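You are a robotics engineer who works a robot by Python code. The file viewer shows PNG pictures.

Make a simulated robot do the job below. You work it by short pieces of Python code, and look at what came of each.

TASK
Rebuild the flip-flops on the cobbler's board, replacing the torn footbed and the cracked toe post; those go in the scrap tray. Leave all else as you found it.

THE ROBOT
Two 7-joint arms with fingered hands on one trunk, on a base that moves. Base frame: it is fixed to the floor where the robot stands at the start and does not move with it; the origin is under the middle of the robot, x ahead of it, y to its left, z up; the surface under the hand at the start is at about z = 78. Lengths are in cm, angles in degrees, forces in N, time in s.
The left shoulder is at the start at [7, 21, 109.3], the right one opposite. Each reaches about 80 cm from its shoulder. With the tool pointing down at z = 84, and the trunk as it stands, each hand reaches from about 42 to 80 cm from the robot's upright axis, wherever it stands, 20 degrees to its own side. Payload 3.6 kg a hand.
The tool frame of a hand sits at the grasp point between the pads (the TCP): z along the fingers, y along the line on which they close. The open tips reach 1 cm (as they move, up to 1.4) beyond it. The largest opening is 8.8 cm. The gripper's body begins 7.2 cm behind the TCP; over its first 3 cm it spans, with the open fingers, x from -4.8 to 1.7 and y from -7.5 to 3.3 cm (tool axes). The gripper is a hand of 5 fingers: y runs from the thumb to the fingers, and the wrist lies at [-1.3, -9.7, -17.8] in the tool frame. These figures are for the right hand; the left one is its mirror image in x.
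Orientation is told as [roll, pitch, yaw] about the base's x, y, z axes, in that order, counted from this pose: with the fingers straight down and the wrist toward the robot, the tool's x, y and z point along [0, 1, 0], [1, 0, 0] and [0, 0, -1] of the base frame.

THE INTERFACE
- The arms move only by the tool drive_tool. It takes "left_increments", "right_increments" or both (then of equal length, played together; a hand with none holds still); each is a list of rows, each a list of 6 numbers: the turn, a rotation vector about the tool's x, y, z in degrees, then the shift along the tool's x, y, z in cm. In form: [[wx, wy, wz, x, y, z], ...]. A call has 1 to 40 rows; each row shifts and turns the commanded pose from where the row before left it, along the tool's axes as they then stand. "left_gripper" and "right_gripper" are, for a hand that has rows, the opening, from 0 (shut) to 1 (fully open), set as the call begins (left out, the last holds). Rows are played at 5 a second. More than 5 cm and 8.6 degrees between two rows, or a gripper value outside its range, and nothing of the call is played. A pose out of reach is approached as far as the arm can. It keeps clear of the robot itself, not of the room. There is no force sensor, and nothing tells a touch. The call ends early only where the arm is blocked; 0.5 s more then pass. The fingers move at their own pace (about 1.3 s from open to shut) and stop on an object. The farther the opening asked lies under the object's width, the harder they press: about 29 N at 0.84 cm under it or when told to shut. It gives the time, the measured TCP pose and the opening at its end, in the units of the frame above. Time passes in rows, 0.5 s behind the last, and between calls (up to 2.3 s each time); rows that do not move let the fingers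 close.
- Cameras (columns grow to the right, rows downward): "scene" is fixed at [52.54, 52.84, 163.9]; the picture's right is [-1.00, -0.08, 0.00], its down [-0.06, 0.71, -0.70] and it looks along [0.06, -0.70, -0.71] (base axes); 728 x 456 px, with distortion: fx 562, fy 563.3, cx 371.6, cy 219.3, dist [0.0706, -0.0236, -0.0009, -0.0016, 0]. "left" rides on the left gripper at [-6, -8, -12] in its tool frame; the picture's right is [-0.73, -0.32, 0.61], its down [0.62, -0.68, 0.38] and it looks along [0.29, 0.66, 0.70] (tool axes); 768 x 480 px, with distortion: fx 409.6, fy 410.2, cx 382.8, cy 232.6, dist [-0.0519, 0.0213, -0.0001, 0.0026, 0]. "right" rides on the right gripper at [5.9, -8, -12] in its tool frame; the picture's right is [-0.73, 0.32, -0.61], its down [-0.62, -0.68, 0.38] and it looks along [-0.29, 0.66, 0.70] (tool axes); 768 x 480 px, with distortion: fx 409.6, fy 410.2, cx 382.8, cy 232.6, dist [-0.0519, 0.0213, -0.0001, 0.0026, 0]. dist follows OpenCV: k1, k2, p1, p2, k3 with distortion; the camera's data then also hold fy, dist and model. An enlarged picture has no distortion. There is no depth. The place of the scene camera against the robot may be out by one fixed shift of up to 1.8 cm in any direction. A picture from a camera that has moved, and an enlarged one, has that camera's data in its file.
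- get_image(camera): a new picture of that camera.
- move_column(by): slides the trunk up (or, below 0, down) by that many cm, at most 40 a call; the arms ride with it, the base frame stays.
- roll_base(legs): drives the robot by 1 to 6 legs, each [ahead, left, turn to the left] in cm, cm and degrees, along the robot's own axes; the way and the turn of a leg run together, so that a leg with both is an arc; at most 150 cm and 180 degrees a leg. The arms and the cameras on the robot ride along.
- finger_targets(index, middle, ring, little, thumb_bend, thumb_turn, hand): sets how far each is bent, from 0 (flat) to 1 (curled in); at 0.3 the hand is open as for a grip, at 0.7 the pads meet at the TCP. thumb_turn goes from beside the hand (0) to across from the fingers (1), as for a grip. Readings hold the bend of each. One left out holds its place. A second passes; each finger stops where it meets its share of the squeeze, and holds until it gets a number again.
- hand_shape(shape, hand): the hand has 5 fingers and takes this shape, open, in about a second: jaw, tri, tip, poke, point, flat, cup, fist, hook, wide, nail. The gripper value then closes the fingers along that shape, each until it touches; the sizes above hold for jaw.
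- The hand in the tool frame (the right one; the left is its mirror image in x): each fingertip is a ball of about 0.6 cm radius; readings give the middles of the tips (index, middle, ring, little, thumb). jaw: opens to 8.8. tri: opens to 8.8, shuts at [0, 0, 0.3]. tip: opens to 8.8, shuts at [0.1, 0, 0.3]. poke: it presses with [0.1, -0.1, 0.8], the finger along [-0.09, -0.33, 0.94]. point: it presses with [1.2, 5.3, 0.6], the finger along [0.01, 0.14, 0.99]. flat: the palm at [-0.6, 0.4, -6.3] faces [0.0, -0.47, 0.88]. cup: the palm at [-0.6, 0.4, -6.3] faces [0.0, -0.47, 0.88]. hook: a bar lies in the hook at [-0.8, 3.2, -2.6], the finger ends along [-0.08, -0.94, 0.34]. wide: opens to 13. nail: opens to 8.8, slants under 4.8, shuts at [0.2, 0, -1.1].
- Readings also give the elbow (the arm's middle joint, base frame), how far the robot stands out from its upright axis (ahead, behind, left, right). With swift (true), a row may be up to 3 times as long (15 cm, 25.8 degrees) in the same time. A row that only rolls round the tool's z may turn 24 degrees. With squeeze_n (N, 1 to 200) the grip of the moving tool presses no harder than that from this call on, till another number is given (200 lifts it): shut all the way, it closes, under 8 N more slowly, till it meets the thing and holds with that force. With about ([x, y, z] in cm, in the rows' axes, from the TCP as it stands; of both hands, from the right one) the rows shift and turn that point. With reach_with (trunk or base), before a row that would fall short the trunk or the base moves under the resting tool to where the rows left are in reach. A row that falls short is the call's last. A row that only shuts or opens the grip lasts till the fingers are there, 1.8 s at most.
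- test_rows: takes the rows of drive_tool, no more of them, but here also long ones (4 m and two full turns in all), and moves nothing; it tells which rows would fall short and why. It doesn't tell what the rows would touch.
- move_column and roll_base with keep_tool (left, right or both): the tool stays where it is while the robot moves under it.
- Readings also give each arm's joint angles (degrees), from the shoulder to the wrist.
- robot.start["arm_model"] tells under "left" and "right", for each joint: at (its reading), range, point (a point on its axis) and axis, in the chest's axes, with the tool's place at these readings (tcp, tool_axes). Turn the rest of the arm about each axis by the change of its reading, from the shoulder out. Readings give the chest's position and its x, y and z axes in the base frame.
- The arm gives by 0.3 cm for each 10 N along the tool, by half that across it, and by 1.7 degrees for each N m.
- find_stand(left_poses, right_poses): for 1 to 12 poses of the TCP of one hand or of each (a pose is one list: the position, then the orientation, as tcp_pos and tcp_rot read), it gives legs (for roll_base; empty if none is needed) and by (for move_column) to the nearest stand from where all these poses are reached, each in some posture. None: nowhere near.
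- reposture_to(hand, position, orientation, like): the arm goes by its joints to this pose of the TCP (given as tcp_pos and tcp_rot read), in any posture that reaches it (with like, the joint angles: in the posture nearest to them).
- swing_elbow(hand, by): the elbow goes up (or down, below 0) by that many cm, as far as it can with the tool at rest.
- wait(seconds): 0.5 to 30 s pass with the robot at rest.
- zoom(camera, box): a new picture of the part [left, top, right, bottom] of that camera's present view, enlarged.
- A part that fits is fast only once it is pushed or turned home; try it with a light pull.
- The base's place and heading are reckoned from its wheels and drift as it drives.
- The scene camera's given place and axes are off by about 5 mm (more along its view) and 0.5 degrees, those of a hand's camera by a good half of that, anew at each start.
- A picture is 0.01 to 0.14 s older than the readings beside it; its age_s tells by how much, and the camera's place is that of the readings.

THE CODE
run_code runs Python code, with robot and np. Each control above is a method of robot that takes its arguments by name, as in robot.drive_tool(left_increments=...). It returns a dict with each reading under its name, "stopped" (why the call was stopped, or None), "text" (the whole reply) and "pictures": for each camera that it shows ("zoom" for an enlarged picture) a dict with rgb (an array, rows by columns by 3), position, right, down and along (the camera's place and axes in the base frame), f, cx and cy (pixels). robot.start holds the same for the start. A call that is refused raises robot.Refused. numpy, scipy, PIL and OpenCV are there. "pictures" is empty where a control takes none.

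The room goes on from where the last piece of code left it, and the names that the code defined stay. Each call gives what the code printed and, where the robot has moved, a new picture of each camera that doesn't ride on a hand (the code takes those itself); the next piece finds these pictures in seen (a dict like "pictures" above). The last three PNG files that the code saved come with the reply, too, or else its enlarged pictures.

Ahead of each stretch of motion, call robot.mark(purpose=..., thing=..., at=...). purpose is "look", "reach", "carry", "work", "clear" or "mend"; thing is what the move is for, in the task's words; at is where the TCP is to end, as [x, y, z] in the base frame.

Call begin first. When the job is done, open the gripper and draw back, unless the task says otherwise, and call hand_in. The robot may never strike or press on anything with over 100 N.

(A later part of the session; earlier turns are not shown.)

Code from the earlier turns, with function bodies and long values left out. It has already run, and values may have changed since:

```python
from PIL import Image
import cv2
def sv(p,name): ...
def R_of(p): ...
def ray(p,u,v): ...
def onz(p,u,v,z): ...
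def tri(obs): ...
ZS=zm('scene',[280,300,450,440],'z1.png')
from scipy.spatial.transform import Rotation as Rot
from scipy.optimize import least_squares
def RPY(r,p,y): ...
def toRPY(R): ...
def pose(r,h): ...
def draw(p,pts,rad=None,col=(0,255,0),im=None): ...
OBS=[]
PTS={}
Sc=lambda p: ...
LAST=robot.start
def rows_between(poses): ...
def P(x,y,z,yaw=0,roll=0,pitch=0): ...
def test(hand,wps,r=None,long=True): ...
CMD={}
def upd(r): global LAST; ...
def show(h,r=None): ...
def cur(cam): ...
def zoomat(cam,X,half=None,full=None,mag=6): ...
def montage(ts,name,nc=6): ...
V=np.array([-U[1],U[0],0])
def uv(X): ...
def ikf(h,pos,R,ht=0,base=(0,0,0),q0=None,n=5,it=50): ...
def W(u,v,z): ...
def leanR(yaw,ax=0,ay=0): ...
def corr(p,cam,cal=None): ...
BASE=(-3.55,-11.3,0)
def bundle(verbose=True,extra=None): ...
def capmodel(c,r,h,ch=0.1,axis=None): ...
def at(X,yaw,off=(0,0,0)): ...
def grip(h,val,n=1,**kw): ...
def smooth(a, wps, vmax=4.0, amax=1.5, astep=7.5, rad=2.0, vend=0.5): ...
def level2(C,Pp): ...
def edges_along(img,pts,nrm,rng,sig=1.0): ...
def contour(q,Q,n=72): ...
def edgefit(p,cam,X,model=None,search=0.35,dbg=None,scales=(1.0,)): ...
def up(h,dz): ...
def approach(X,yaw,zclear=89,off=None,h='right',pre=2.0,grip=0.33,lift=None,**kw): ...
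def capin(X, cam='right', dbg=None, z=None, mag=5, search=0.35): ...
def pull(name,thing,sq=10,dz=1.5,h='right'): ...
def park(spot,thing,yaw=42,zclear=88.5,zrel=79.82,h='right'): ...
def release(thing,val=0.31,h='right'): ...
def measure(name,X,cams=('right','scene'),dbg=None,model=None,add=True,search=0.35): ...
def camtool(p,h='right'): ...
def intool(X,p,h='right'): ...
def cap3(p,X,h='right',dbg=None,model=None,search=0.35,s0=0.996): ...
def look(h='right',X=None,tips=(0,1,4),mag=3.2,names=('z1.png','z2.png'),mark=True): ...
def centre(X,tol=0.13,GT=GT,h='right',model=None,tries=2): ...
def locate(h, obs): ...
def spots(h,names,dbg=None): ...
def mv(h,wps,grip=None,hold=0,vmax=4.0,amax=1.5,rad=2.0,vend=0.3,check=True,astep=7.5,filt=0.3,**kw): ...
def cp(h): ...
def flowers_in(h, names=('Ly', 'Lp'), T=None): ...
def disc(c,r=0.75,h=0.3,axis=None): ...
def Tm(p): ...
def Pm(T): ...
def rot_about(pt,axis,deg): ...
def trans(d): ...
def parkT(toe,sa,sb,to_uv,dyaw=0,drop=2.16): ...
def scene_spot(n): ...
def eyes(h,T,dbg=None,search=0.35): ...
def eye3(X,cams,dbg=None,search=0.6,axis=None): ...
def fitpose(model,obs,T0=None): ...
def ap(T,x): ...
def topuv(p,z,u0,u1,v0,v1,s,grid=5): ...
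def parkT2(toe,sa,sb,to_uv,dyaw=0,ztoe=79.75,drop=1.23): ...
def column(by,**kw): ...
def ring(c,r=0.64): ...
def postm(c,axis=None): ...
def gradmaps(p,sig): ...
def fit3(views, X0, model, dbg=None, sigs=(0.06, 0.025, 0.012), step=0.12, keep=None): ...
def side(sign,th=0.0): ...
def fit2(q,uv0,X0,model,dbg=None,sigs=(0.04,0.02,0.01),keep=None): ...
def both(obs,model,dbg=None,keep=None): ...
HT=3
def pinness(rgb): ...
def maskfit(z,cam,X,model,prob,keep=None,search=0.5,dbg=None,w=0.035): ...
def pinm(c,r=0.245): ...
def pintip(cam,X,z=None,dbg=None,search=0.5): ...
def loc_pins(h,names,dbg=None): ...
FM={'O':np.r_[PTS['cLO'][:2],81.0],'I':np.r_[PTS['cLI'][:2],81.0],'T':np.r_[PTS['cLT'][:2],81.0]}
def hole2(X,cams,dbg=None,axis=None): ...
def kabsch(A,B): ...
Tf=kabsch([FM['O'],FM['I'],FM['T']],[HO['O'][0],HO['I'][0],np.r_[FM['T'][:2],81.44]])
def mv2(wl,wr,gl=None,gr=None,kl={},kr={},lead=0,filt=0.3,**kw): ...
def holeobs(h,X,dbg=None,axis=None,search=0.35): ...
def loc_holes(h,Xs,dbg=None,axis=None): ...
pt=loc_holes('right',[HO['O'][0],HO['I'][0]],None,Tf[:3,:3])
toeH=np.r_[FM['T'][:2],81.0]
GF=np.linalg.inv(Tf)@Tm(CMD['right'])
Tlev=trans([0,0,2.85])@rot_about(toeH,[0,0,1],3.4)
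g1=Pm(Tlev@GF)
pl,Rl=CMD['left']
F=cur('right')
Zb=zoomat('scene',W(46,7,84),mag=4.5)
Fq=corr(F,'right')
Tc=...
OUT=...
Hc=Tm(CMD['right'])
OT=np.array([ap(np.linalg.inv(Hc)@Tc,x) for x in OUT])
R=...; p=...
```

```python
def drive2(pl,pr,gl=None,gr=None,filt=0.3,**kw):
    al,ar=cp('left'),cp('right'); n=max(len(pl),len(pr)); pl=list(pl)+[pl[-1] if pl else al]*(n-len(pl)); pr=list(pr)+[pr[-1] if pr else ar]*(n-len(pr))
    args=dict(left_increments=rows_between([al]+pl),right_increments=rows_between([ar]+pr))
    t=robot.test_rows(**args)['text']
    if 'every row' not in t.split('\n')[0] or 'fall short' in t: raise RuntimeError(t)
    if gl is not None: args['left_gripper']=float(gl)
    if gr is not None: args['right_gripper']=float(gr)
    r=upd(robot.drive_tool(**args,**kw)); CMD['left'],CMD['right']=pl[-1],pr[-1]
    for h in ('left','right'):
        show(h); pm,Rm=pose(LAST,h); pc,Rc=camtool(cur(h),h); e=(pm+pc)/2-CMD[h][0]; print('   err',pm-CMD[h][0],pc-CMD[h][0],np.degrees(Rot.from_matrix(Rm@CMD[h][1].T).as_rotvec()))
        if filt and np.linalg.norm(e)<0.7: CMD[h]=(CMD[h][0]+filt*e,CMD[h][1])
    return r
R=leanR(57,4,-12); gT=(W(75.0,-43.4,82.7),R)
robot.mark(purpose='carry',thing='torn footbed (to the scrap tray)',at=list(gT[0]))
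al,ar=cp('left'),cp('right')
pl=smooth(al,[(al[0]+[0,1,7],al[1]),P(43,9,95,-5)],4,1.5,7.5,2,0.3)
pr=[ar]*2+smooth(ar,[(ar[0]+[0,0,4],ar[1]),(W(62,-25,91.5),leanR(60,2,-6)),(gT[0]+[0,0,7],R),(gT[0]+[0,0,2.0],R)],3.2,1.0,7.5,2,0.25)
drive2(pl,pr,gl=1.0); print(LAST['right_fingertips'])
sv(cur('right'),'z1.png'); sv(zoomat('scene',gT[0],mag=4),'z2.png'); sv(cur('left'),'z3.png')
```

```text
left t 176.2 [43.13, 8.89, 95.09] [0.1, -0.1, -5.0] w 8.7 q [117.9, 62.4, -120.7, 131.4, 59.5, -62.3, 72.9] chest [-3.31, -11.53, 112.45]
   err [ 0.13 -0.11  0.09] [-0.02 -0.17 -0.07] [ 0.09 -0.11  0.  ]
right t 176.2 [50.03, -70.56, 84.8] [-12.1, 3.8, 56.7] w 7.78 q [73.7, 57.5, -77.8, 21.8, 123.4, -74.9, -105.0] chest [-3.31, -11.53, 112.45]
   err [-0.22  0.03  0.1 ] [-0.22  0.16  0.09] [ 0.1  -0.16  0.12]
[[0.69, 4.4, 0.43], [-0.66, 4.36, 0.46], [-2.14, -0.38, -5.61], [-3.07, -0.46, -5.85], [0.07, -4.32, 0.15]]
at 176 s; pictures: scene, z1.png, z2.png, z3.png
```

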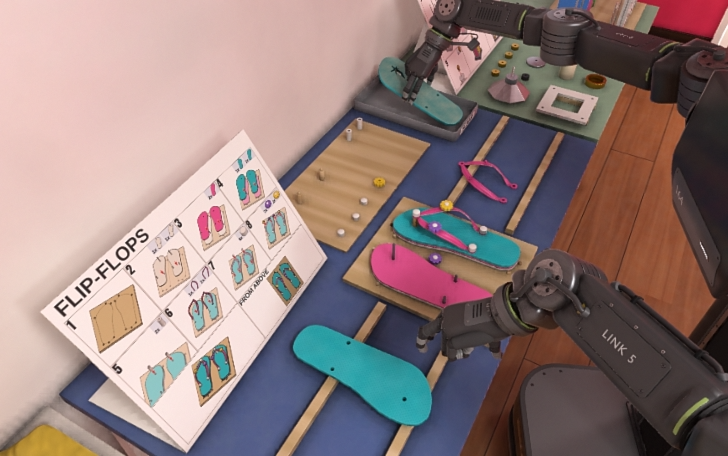

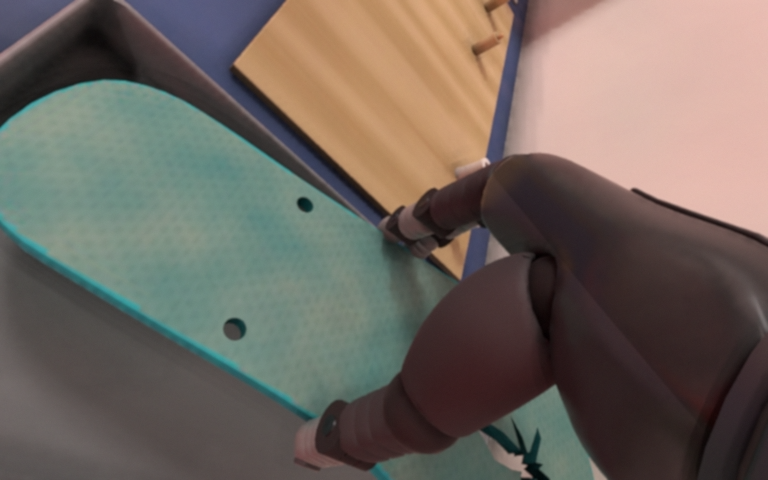

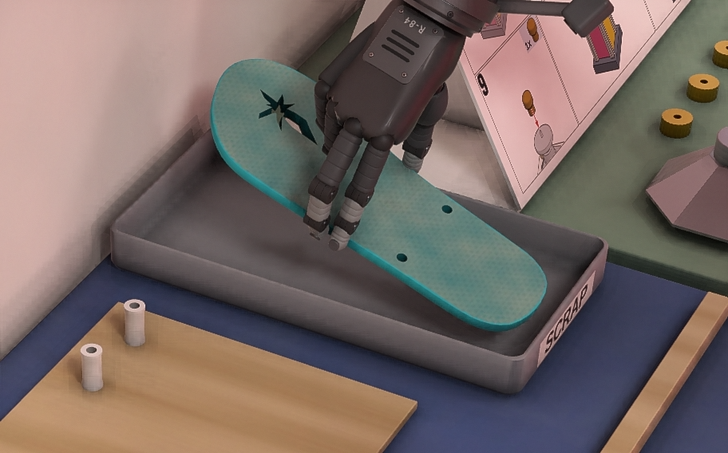

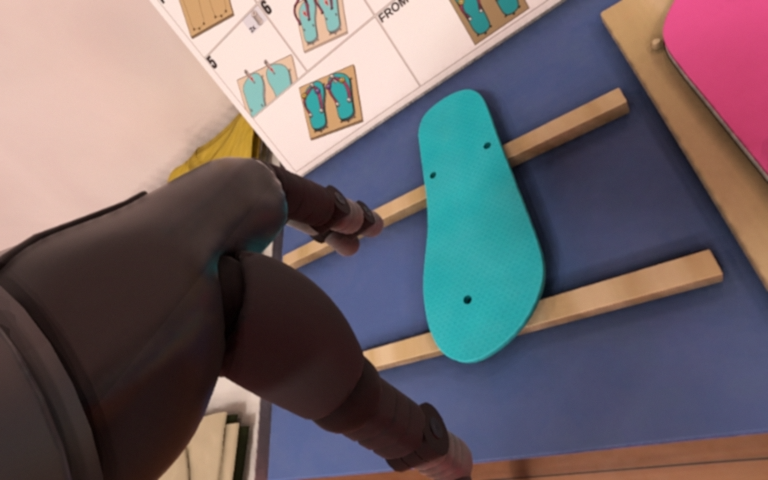

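```python
p,R=CMD['right']
mv('right',[(p+[0,0,-2.3],R)],vmax=0.8,vend=0.15,filt=0); print(LAST['right_fingertips'])
sv(zoomat('scene',gT[0],mag=4),'z3.png')
release('torn footbed',1.0)
sv(cur('right'),'z1.png'); sv(zoomat('scene',gT[0],mag=4),'z2.png')
```

```text
right t 177.7 [50.08, -70.34, 82.55] [-12.0, 3.8, 56.7] w 7.8 q [73.1, 55.6, -85.3, 18.4, 131.8, -73.2, -108.4] chest [-3.32, -11.68, 112.2]
   err [-0.1   0.23  0.12] [ 0.15 -0.08  0.12]
[[0.69, 4.4, 0.43], [-0.64, 4.51, 0.37], [-2.14, -0.38, -5.61], [-3.07, -0.46, -5.85], [-0.05, -4.41, 0.22]]
right t 183.1 [50.08, -70.33, 82.56] [-12.0, 3.8, 56.7] w 8.05 q [73.1, 55.6, -85.3, 18.4, 131.8, -73.2, -108.4] chest [-3.33, -11.68, 112.2]
   err [-0.1   0.24  0.13] [ 0.15 -0.08  0.12]
   tips [[0.66, 4.86, 0.18], [-0.76, 4.97, 0.44], [-2.11, -0.66, -4.77], [-2.98, -0.66, -5.2], [-0.07, -4.97, 0.09]]
at 183 s; pictures: scene, z3.png, z1.png, z2.png
```

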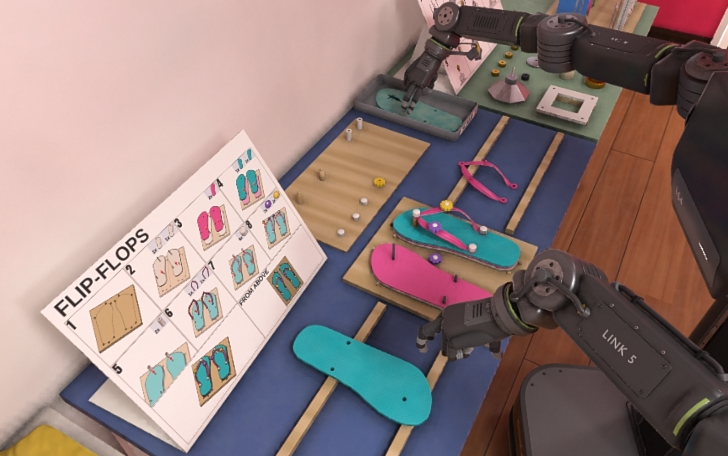

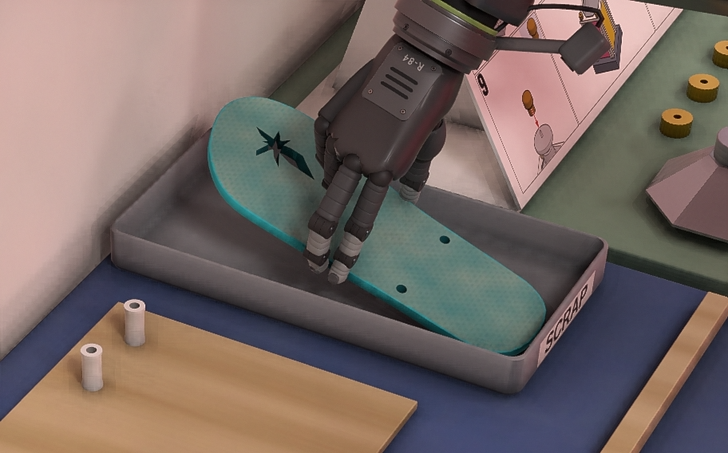

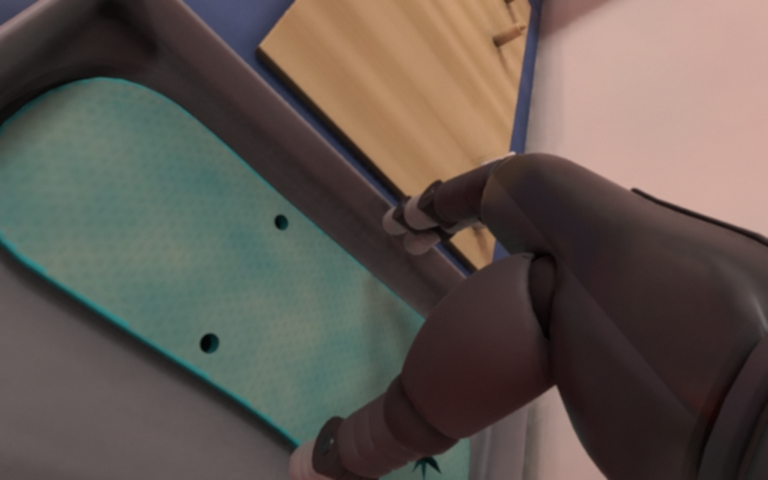

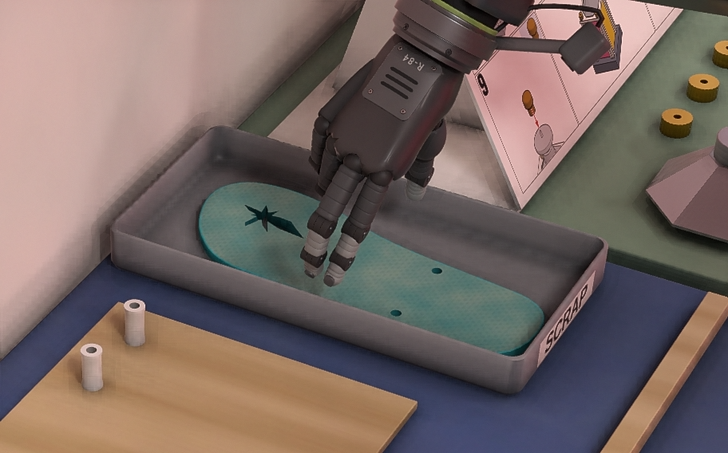

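```python
dbg=[]
OBS[:]=[o for o in OBS if not (o[0] in('hT','hA','hB') and o[1]=='scene')]
for n in ('hT','hA','hB'):
    o=holeobs('left',PTS[n],dbg,search=0.6); OBS.append((n,'left',o[0],o[1],o[2]))
    e=edgefit(ZS,'scene',PTS[n],model=lambda c:ring(c,0.325),dbg=dbg,search=0.3); OBS.append((n,'scene',ZS,e[0],e[1]))
montage(dbg,'z1.png',6)
def level3(C,Pp): return level2(C,Pp)+[(Pp[a][2]-Pp['cLO'][2])/0.03 for a in ('cRI','cRO')]
bundle(False,level3)
for n in ('hT','hA','hB','pLO','pLI','pLT','cLO','cLI','cLT','cRT','cRI','cRO'): print(n,PTS[n],uv(PTS[n]))
FM={'O':np.r_[PTS['cLO'][:2],81.0],'I':np.r_[PTS['cLI'][:2],81.0],'T':np.r_[PTS['cLT'][:2],81.0]}
Tn=kabsch([FM['O'],FM['I'],FM['T']],[PTS['hB'],PTS['hA'],PTS['hT']]); print(np.degrees(Rot.from_matrix(Tn[:3,:3]).as_rotvec()),[np.linalg.norm(ap(Tn,FM[a])-PTS[b]).round(3) for a,b in zip('OIT',('hB','hA','hT'))])
GL=Tm(at(W(48.2,6.58,80.92),62.5-180)); gN=Pm(Tn@GL); gN=(gN[0],RPY(0,0,toRPY(gN[1])[2])); print(uv(gN[0]),toRPY(gN[1]))
p,R=CMD['left']; rr={'left_tcp_pos':p,'left_tcp_rot':toRPY(R)}
gP=Pm(GL)
way=[(gN[0]+[-3,0,9],RPY(0,0,35)),(gN[0]+[0,0,3],gN[1]),gN,(gN[0]+[0,0,8],gN[1]),P(52,2,90,0),P(48,-6,90,-60),(gP[0]+[0,0,8],gP[1]),gP]
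print(test('left',way[:3],r=rr,long=False)); print(test('left',way,r=rr,long=True))
print(ikf('left',gN[0],gN[1],HT,BASE,q0=[102,-8,-138,65,96,-77,134],n=1))
```

```text
{'scene': array([ 0.37,  0.38,  1.25,  0.04, -0.1 ,  0.52]), 'left': array([-0.12, -0.36, -0.01, -0.13, -0.07,  0.03]), 'right': array([ 0.02, -0.36,  0.44, -0.07,  0.01,  0.15]), 'odo': array([ 0.01, -0.16, -0.  ,  0.  ,  0.  ,  0.04])}
rms 0.013 pose noise [0.04 0.02 0.01 0.02 0.03 0.02] sd cal [0.26 0.24 0.18 0.11 0.13 0.08 0.09 0.09 0.1  0.12 0.15 0.11 0.06 0.06 0.07 0.12 0.1  0.09]
hT [50.04  9.46 80.2 ] [41.61 29.36 80.2 ]
hA [61.97  5.31 80.22] [54.19 30.53 80.22]
hB [59.92  0.2  80.21] [54.44 25.03 80.21]
pLO [43.76 -9.57 82.06] [43.79  9.43 82.06]
pLI [ 41.61 -14.61  82.12] [43.92  3.96 82.12]
pLT [ 53.41 -19.01  84.69] [56.49  4.85 84.69]
cLO [43.73 -9.58 81.73] [43.77  9.41 81.73]
cLI [ 41.56 -14.68  81.73] [43.9   3.88 81.73]
cLT [ 53.43 -19.05  84.38] [56.52  4.82 84.38]
cRT [ 49.45 -27.83  84.39] [56.54 -4.82 84.39]
cRI [ 38.29 -22.01  81.73] [43.97 -4.15 81.73]
cRO [ 35.93 -27.    81.72] [43.9  -9.67 81.72]
[   0.13    0.07 -178.92] [np.float64(0.014), np.float64(0.018), np.float64(0.008)]
[49.95 27.77 80.13] [ 0.    0.   63.58]
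every row is in reach
every row is in reach
(np.float64(8.732413172327867), array([  98.2 ,    9.66, -135.88,   71.48,   81.  ,  -72.27,  129.97]))
at 187 s; pictures: scene, z1.png
```

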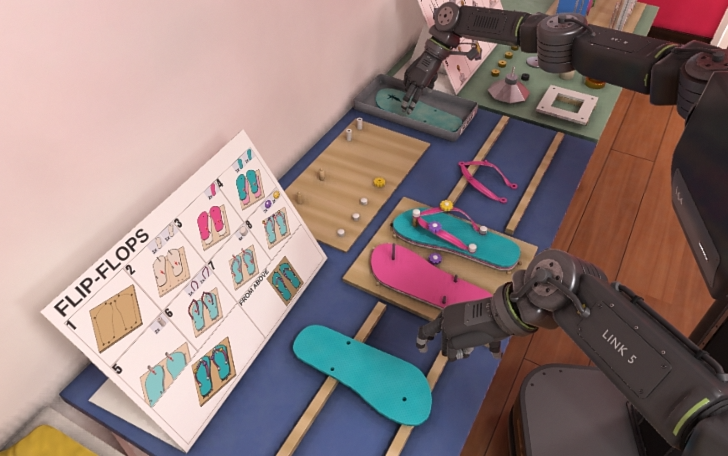

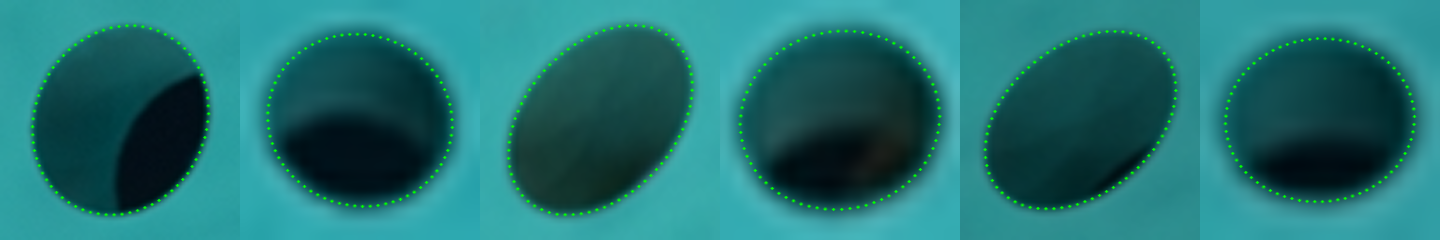

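```python
zs=zoomat('scene',PTS['spin']+[0,0,1.5]); topS=np.r_[PTS['spin'][:2],81.42]
e=edgefit(zs,'scene',topS,model=lambda c:ring(c,0.66)); topS=onz(Sc(zs),e[0],e[1],81.42); print(topS,PTS['post'],PTS['spin'])
robot.mark(purpose='reach',thing='new footbed (left hand) and the parked left toe post (right hand)',at=list(gN[0]))
al,ar=cp('left'),cp('right')
pl=smooth(al,[(gN[0]+[-3,0.5,9],RPY(0,0,38)),(gN[0]+[0,0,2.0],gN[1])],3.0,1.2,7.5,2,0.2)
gS=at(topS,-22,(0.0,0.03,-0.85))
pr=smooth(ar,[(ar[0]+[-0.5,1.5,6],leanR(52,3,-10)),(W(79,-33,89.5),RPY(0,0,10)),(gS[0]+[0,0,5.5],gS[1]),(gS[0]+[0,0,2.6],gS[1])],3.5,1.3,7.5,2,0.2)
drive2(pl,pr,gr=0.33)
dbg=[]; pt=loc_holes('left',[PTS['hA'],PTS['hB']],dbg); print('want',gN[0]+[0,0,2])
sv(cur('left'),'z1.png'); Za=zoomat('right',topS,mag=4); sv(Za,'z2.png'); sv(zoomat('scene',gN[0],mag=4),'z3.png')
```

```text
[ 66.35 -57.66  81.42] [ 64.21 -62.39  81.48] [ 66.31 -57.7   79.84]
left t 193.3 [56.95, 4.61, 82.21] [-0.1, 0.1, 63.8] w 8.7 q [98.4, 13.5, -129.7, 74.5, 77.0, -77.2, 129.4] chest [-3.28, -11.6, 112.58]
   err [-0.02  0.06  0.08] [-0.14  0.17 -0.08] [-0.13 -0.05  0.22]
right t 193.3 [66.52, -57.63, 83.25] [0.1, 0.0, -22.0] w 2.77 q [82.5, 38.1, -105.2, 32.7, 88.8, -39.1, 24.4] chest [-3.28, -11.6, 112.58]
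   err [0.19 0.02 0.08] [ 0.28  0.08 -0.1 ] [ 0.09 -0.04 -0.  ]
   true [57.07  4.72 82.11] [49.97 27.96 82.11] shift [0.24 0.   0.06] [0.005, 0.004] cmd [56.95  4.58 82.13]
want [56.97  4.55 82.13]
at 193 s; pictures: scene, z1.png, z2.png, z3.png
```

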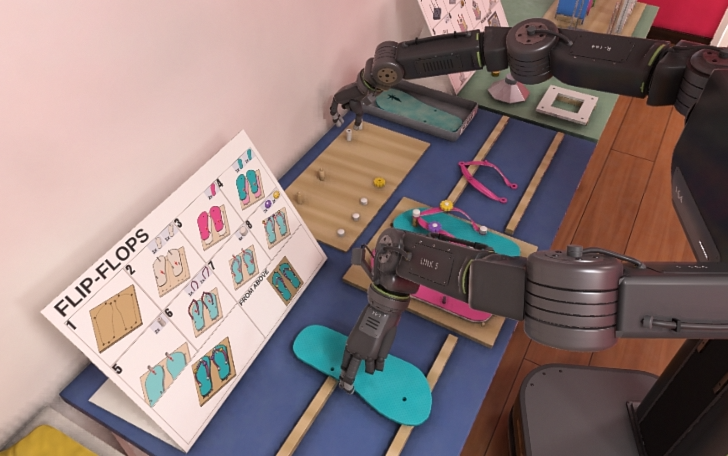

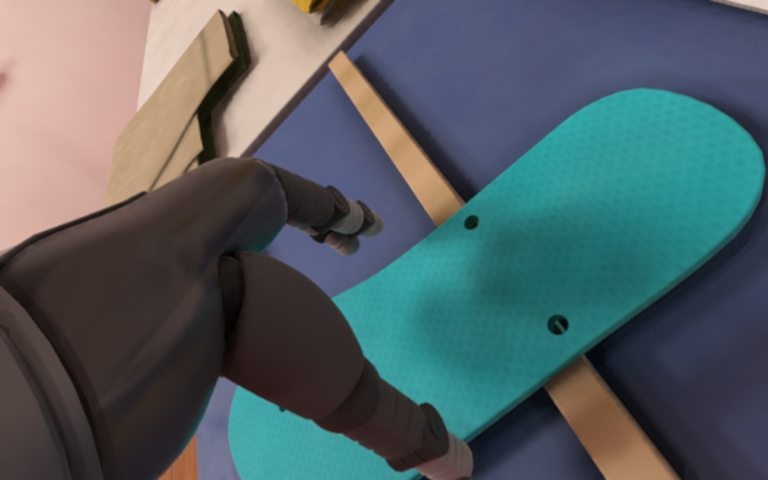

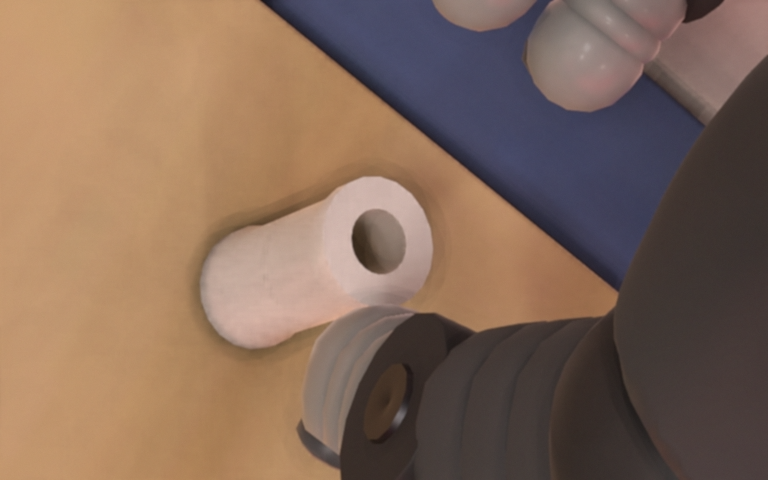

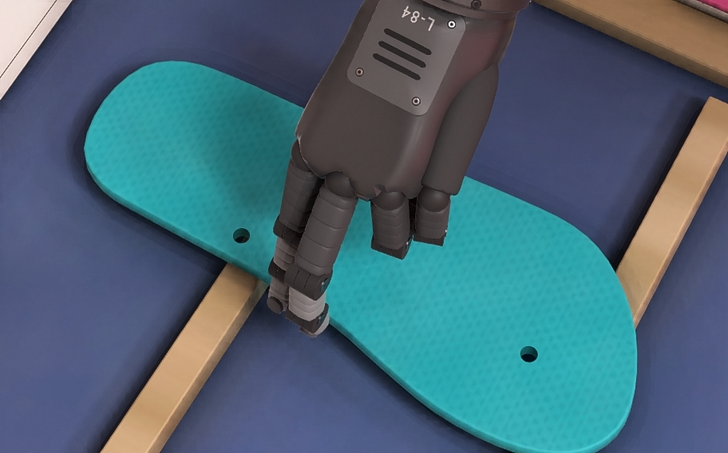

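```python
for n in ('hA','hB'):
    o=holeobs('left',PTS[n]); OBS.append((n,'left',o[0],o[1],o[2]))
Rl=CMD['left'][1]; Tw=pt+np.array(LAST['left_fingertips'])@Rl.T
zl=zoomat('left',Tw[:2].mean(0),mag=6); ql=corr(zl,'left'); ql['position']=ql['position']+(pt-camtool(zl,'left')[0])
Image.fromarray(draw(ql,Tw[:2],0.53)).save('z1.png')
zs=zoomat('scene',Tw[:2].mean(0),mag=14); Image.fromarray(draw(Sc(zs),Tw[:2],0.53)).save('z2.png')
e=edgefit(Za,'right',topS,model=lambda c:ring(c,0.31),search=0.4); TtS=intool(onz(corr(Za,'right'),e[0],e[1],81.42),Za); print(e,TtS,LAST['left_fingertips'])
```

```text
(np.float64(378.5901403515348), np.float64(240.81391242005023), np.float64(1.0273714407227288), np.float64(0.8058253993249759)) [-0.09 -0.28  1.65] [[-0.84, 4.84, 0.3], [0.78, 4.9, 0.39], [2.04, -0.59, -4.72], [3.06, -0.66, -5.18], [-0.01, -4.92, 0.07]]
at 193 s; pictures: z1.png, z2.png
```

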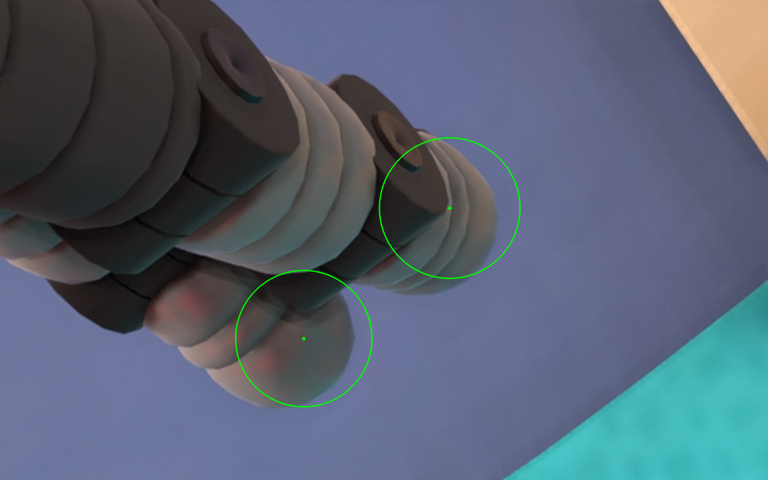

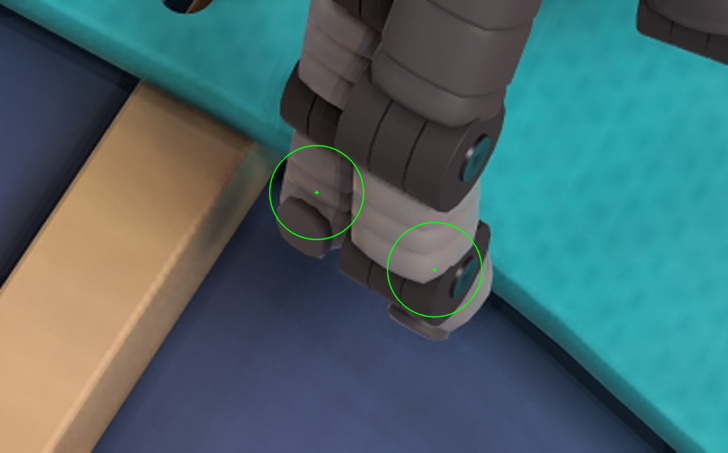

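```python
offs=[]
for i,a,b in [(0,(428,225),(325,205)),(1,(283,340),(443,285))]:
    X,e=tri([(ql,*a),(Sc(zs),*b)]); offs.append((X-Tw[i])@Rl); print(offs[-1],e)
CMD['left']=(pt,CMD['left'][1]); p,R=CMD['right']; d=TtS-np.array([0.0,0.03,-0.85])
mv2([(gN[0]+[0,0,-0.01],gN[1])],[(p+R@(d*[1,1,0.4]),R),(p+R@d,R)],kl=dict(vmax=0.8,vend=0.12),kr=dict(vmax=0.9,rad=0.4,vend=0.12),filt=0)
pt=loc_holes('left',[PTS['hA'],PTS['hB']]); print('want',gN[0],uv(gN[0]))
Za=zoomat('right',topS,mag=4); e=edgefit(Za,'right',topS,model=lambda c:ring(c,0.31),search=0.4); print(intool(onz(corr(Za,'right'),e[0],e[1],81.42),Za))
sv(cur('left'),'z1.png'); sv(Za,'z2.png'); sv(zoomat('scene',gN[0]+3*V,mag=8),'z3.png')
```

```text
[0.2  0.05 0.02] [0.04, 0.04]
[ 0.18  0.12 -0.01] [0.01, 0.01]
left t 194.6 [56.98, 4.38, 80.11] [-0.1, 0.1, 63.8] w 8.7 q [95.8, 12.6, -129.9, 72.7, 75.7, -76.2, 130.2] chest [-3.28, -11.6, 112.58]
   err [ 0.01 -0.17 -0.01] [-0.15  0.02  0.07] [-0.13 -0.05  0.22]
right t 194.6 [65.85, -57.84, 80.69] [0.2, 0.0, -22.1] w 2.77 q [79.7, 38.3, -104.7, 32.8, 88.1, -36.6, 25.3] chest [-3.28, -11.6, 112.58]
   err [-0.22 -0.23  0.02] [-0.18 -0.06  0.01] [ 0.19 -0.08 -0.1 ]
   true [56.99  4.55 80.15] [49.97 27.78 80.15] shift [ 0.17 -0.01 -0.04] [0.002, 0.001] cmd [56.97  4.55 80.12]
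want [56.97  4.55 80.13] [49.95 27.77 80.13]
[ 0.25  0.3  -0.74]
at 195 s; pictures: scene, z1.png, z2.png, z3.png
```

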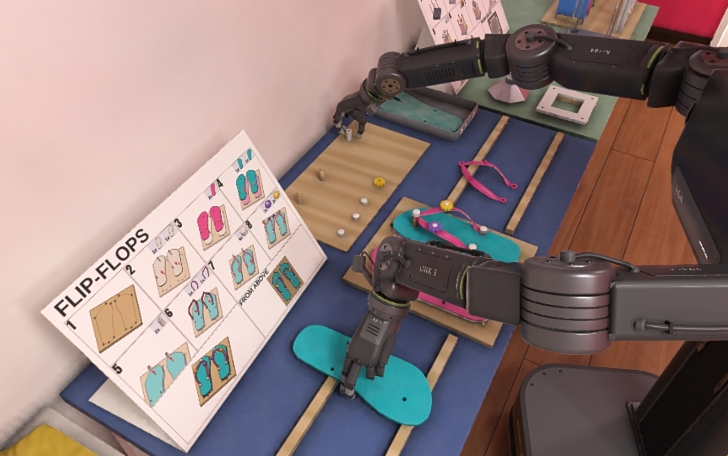

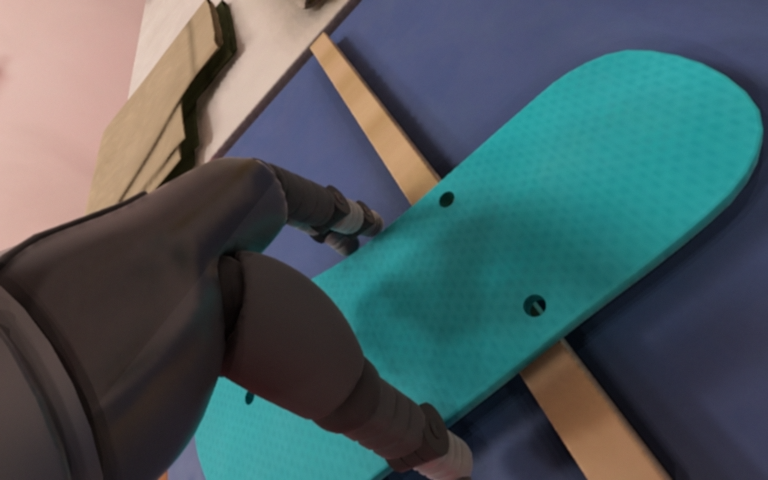

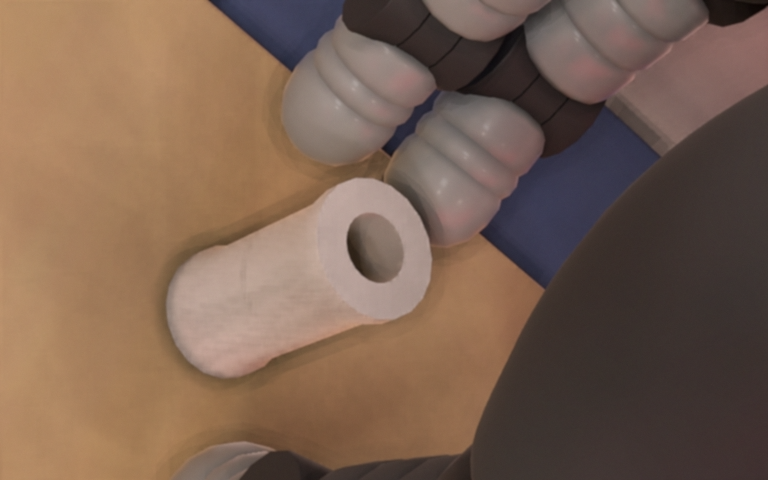

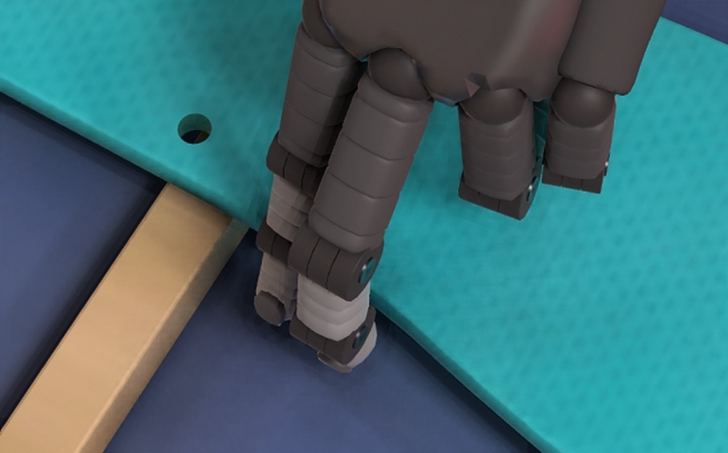

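```python
p,R=CMD['right']; pl_,Rl=CMD['left']
drive2([(pl_+[0,0,-0.06],Rl)]*2,[(p+R@np.array([0.22,0.25,0.08]),R)]*2,filt=0)
Za=zoomat('right',topS,mag=4); e=edgefit(Za,'right',topS,model=lambda c:ring(c,0.31),search=0.4); print(intool(onz(corr(Za,'right'),e[0],e[1],81.42),Za))
pt=loc_holes('left',[PTS['hA'],PTS['hB'],PTS['hT']])
robot.mark(purpose='carry',thing='new footbed (left hand) and the left toe post (right hand)',at=list(gP[0]))
grip('right',0,squeeze_n=8,n=2)
grip('left',0,squeeze_n=13,n=2)
def holes_in(h,Ts,dbg=None,search=0.5):
    # footbed pose in the tool frame from its three holes in the hand camera
    full=cur(h); a,R=camtool(full,h); H=Tm((a,R)); ob=[]
    for n in FM:
        X=ap(H@Ts,FM[n]); o=holeobs(h,X,dbg,(H@Ts)[:3,:3],search); ob.append((n,corr(o[0],h),o[1],o[2]))
    return ob,H
Gn=np.linalg.inv(Tm((pt,Rl)))@Tn
dbg=[]; ob,H=holes_in('left',Gn,dbg); T_=fitpose(FM,ob,H@Gn); Gn=np.linalg.inv(H)@T_; print({n:ap(Gn,FM[n]) for n in FM}); montage(dbg,'z1.png',3)
sv(zoomat('right',topS,mag=4),'z2.png'); sv(zoomat('scene',gN[0],mag=4),'z3.png')
```

```text
left t 195.4 [56.87, 4.41, 80.1] [0.0, 0.1, 63.8] w 8.7 q [95.6, 12.5, -129.8, 72.4, 75.7, -76.2, 130.2] chest [-3.27, -11.59, 112.58]
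   err [-0.1  -0.14  0.04] [-0.17 -0.07  0.1 ] [-0.09  0.04  0.22]
right t 195.4 [66.21, -57.52, 80.58] [0.2, 0.0, -22.0] w 2.77 q [79.1, 36.8, -104.0, 30.4, 89.0, -36.8, 23.7] chest [-3.27, -11.59, 112.58]
   err [-0.18 -0.02 -0.01] [-0.16 -0.04 -0.03] [ 0.19 -0.07 -0.  ]
[-0.14  0.12 -0.87]
   true [57.02  4.47 80.03] [50.03 27.71 80.03] shift [ 0.22 -0.   -0.12] [0.006, 0.002, 0.006] cmd [56.97  4.55 80.06]
right t 197.3 [66.16, -57.6, 80.58] [0.2, 0.0, -22.0] w 0.51 q [79.2, 37.0, -104.1, 30.8, 88.7, -36.7, 24.0] chest [-3.25, -11.62, 112.58]
   err [-0.23 -0.1  -0.01] [ 0.19 -0.07 -0.  ]
   tips [[0.83, 0.71, 0.28], [-0.8, 0.87, 0.39], [-2.12, -0.59, -5.07], [-2.99, -0.7, -5.67], [0.14, -0.97, 0.24]]
left t 199.3 [56.88, 4.44, 80.15] [-0.1, 0.1, 63.8] w 7.81 q [95.7, 12.6, -129.8, 72.5, 75.7, -76.2, 130.1] chest [-3.28, -11.64, 112.58]
   err [-0.09 -0.11  0.09] [-0.13 -0.05  0.22]
   tips [[-0.82, 4.41, 0.43], [0.72, 4.28, 0.37], [2.1, -0.59, -5.25], [3.03, -0.68, -5.79], [0.02, -4.51, 0.22]]
   fit res [0. 0. 0.] rot [  -0.32    0.02 -179.39]
{'O': array([-4.4 , -2.73, -0.06]), 'I': array([-4.05,  2.79, -0.07]), 'T': array([ 8.52,  1.34, -0.11])}
at 199 s; pictures: scene, z1.png, z2.png, z3.png
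```

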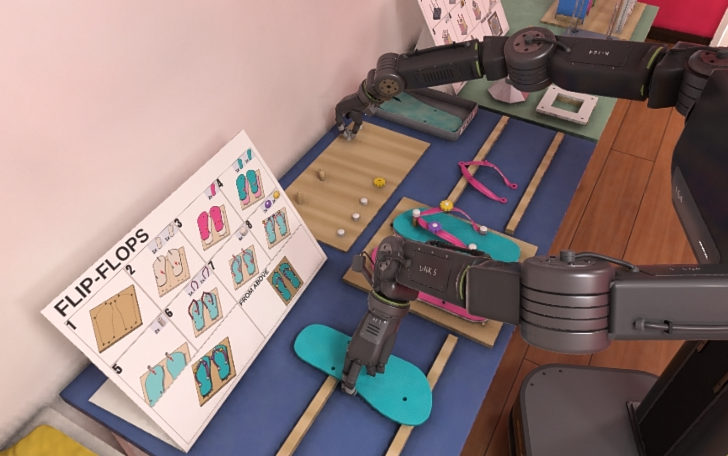

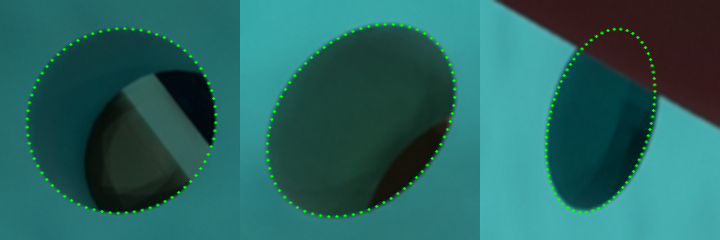

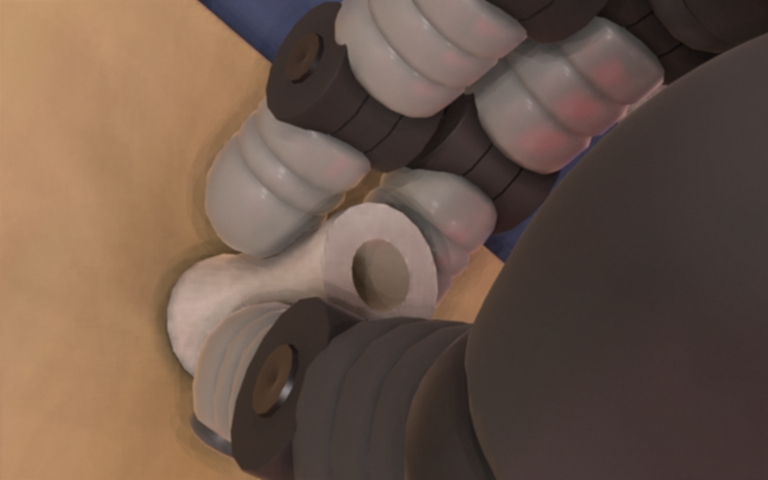

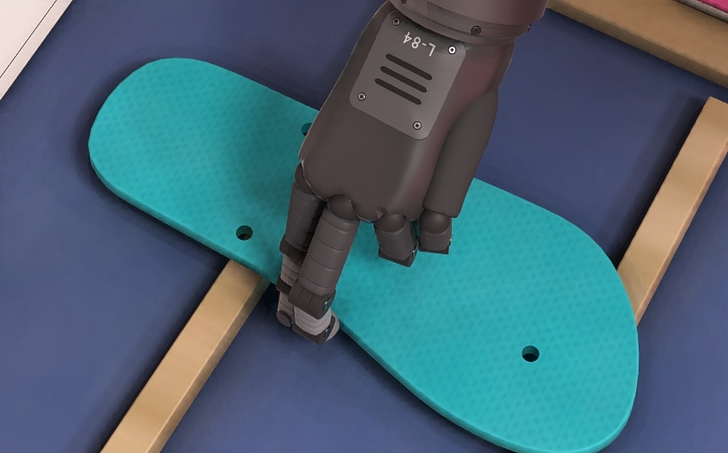

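```python
al,ar=cp('left'),cp('right')
Hh=trans([0,0,5.5])@np.linalg.inv(Gn); gH=Pm(Hh); print(uv(gH[0]),toRPY(gH[1]))
pl=smooth(al,[(al[0]+[0,0,3],al[1]),(W(50,26,88.5),RPY(0,0,35)),(W(49.5,18,89),RPY(0,0,-30)),(W(48.6,9,88.7),RPY(0,0,-95)),(gH[0]+[0,0,1.2],gH[1]),gH],3.0,0.8,7.5,1.5,0.2)
pr=smooth(ar,[(ar[0]+[0,0,4],ar[1]),(W(72,-21,90),RPY(0,0,5)),(W(54,-15,90),RPY(0,0,45))],3.0,0.8,7.5,1.5,0.2)
print(len(pl),len(pr))
drive2(pl,pr); print(LAST['left_fingertips'])
sv(cur('left'),'z1.png'); sv(cur('right'),'z2.png'); sv(zoomat('scene',W(49,6,84),mag=4),'z3.png')
```

```text
[48.06  6.51 86.42] [  -0.22    0.   -116.79]
30 17
left t 206.6 [46.27, -14.27, 86.51] [-0.2, 0.3, -116.7] w 7.91 q [85.9, 17.8, -98.2, 73.9, 124.1, -64.2, -71.4] chest [-3.33, -11.59, 112.18]
   err [-0.16 -0.26  0.09] [-0.17 -0.24  0.1 ] [ 0.26 -0.15  0.09]
right t 206.6 [42.74, -36.05, 90.18] [-0.3, -0.2, 44.9] w 0.39 q [100.2, 75.5, -109.5, 119.6, 87.8, -43.2, -1.2] chest [-3.33, -11.59, 112.18]
   err [-0.18 -0.01  0.18] [-0.15  0.07  0.06] [-0.07 -0.35 -0.1 ]
[[-0.75, 4.42, 0.32], [0.81, 4.32, 0.43], [2.08, -0.43, -5.54], [3.1, -0.48, -5.93], [0.03, -4.51, 0.22]]
at 207 s; pictures: scene, z1.png, z2.png, z3.png
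```

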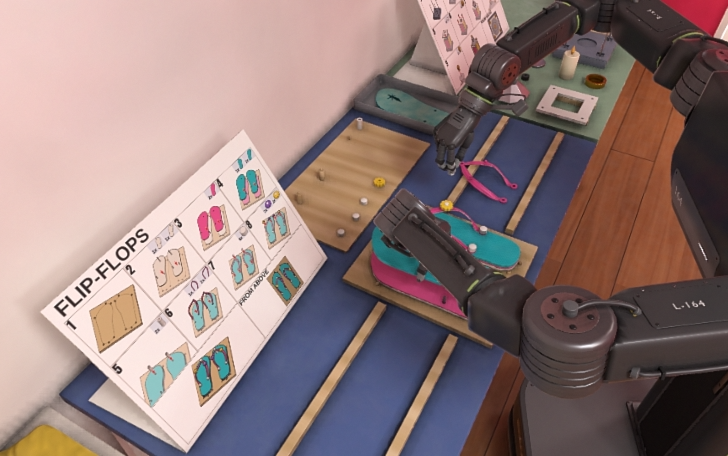

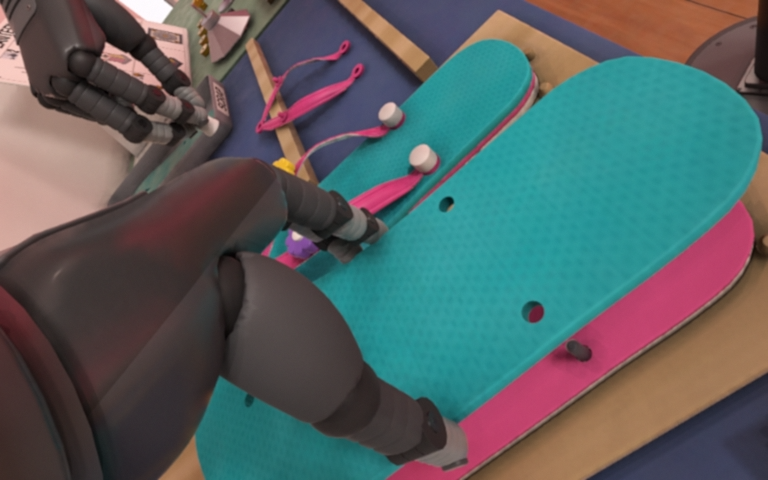

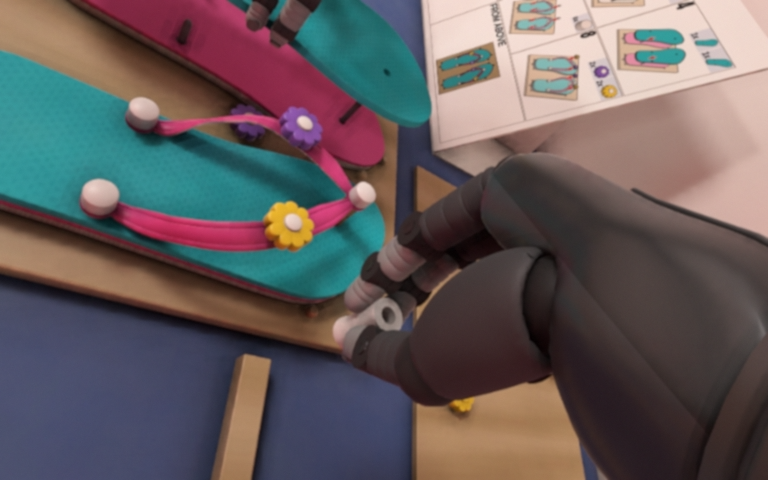

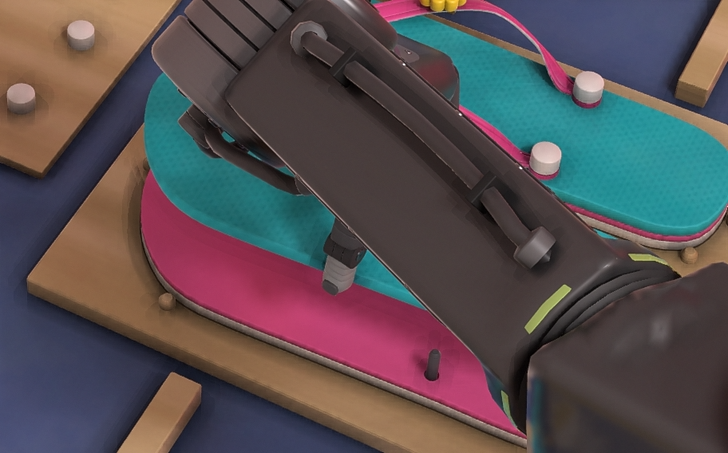

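```python
def lm(h,n,dbg=None):
    X=PTS[n]
    if n[0]=='p': return pintip(h,X,dbg=dbg,search=0.45)+(X,)
    z=zoomat(h,X)
    if n[0]=='c':
        d=[]; e=edgefit(z,h,X,dbg=d,search=0.45)
        if dbg is not None: dbg.append(cv2.resize(d[0],(200,200)))
        return (z,e[0],e[1],X)
    d=[]; e=edgefit(z,h,X,model=lambda c:capmodel(c-[0,0,0.07],0.5,0.12,0.04),dbg=d,search=0.45)
    if dbg is not None: dbg.append(cv2.resize(d[0],(200,200)))
    return (z,e[0],e[1],X)
def anchor(h,obs):
    rays=[ray(corr(z,h),u,v)+(X,) for z,u,v,X in obs]; o0=rays[0][0]
    def res(x):
        Rr=Rot.from_rotvec(np.radians(x[3:])).as_matrix()
        return np.r_[np.concatenate([np.cross(X-o-x[:3],Rr@d) for o,d,X in rays])/0.03,x[:3]/0.15,x[3:]/0.15]
    s=least_squares(res,np.zeros(6),loss='soft_l1',f_scale=2); x=s.x; Rr=Rot.from_rotvec(np.radians(x[3:])).as_matrix()
    print('   anchor',h,x,np.linalg.norm(s.fun[:-6].reshape(-1,3),axis=1)*0.03)
    def fix(z):
        q=corr(z,h); q['position']=q['position']+x[:3]; q['right'],q['down'],q['along']=R_of(q)@Rr.T; return q
    a,R=camtool(obs[0][0],h); oc=obs[0][0]['position']
    return fix,(oc+x[:3]+Rr@(a-oc),Rr@R)
def footbed_now(T0,lml=('pLO','cRI','cRO'),lmr=('pLT','pLI','cRI','cRO','cRT'),rholes='T',lholes='OIT'):
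    dbg=[]; fl,Hl=anchor('left',[lm('left',n,dbg) for n in lml]); fr,Hr=anchor('right',[lm('right',n,dbg) for n in lmr])
    ob=[]
    for h,f,ns in (('left',fl,lholes),('right',fr,rholes)):
        for n in ns:
            d=[]; o=holeobs(h,ap(T0,FM[n]),d,T0[:3,:3],0.55); ob.append((n,f(o[0]),o[1],o[2])); dbg.append(cv2.resize(d[0],(200,200)))
    montage(dbg,'z1.png',6); T=fitpose(FM,ob,T0)
    for n in FM: print('   ',n,'hole',uv(ap(T,FM[n])),'minus pin',uv(ap(T,FM[n]))-uv(PTS['pL'+n]))
    return T,Hl
T0=Tm(camtool(cur('left'),'left'))@Gn
Tc,Hl=footbed_now(T0); print(Hl[0],CMD['left'][0])
```

```text
anchor left [ 0.04  0.22 -0.08  0.08 -0.02 -0.  ] [0.01 0.01 0.01]
   anchor right [-0.25 -0.16  0.05  0.16 -0.62  0.08] [0.45 0.05 0.06 0.04 0.11]
   fit res [0.   0.02 0.04 0.03] rot [ 1.34 -0.63  0.37]
    O hole [43.65  9.39 86.58] minus pin [-0.14 -0.04  4.52]
    I hole [43.82  3.86 86.44] minus pin [-0.11 -0.1   4.32]
    T hole [56.43  4.89 86.46] minus pin [-0.06  0.03  1.78]
[ 46.3  -14.01  86.43] [ 46.38 -14.08  86.45]
at 207 s; pictures: z1.png
```

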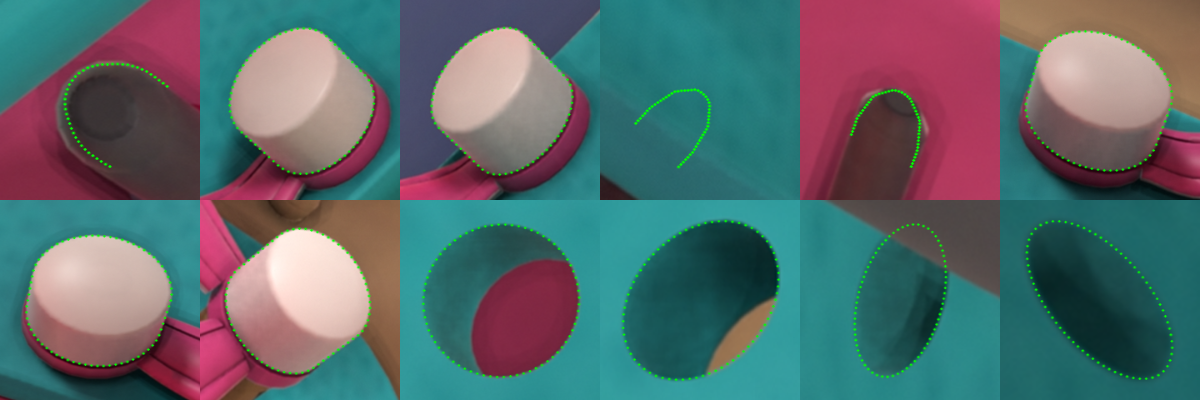

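```python
import inspect
Tc,Hl=footbed_now(Tc,lmr=('pLI','cRI','cRO','cRT'))
sv(cur('left'),'z2.png'); sv(cur('right'),'z3.png')
print(CMD['left'][0],toRPY(CMD['left'][1]),CMD['right'][0],toRPY(CMD['right'][1]))
print(Rot.from_matrix(Tc[:3,:3]).as_rotvec(degrees=True))
```

```text
anchor left [ 0.04  0.22 -0.08  0.08 -0.02 -0.01] [0.01 0.01 0.01]
   anchor right [-0.06 -0.09  0.04  0.1  -0.1   0.02] [0.08 0.05 0.05 0.05]
   fit res [0.   0.01 0.02 0.02] rot [ 0.65 -0.28  0.39]
    O hole [43.67  9.33 86.43] minus pin [-0.12 -0.11  4.36]
    I hole [43.84  3.79 86.36] minus pin [-0.09 -0.17  4.24]
    T hole [56.45  4.82 86.37] minus pin [-0.04 -0.03  1.68]
[ 46.38 -14.08  86.45] [  -0.22    0.   -116.79] [ 42.87 -36.03  90.04] [ 0.  0. 45.]
[ 0.65 -0.28  0.39]
at 207 s; pictures: z1.png, z2.png, z3.png
```

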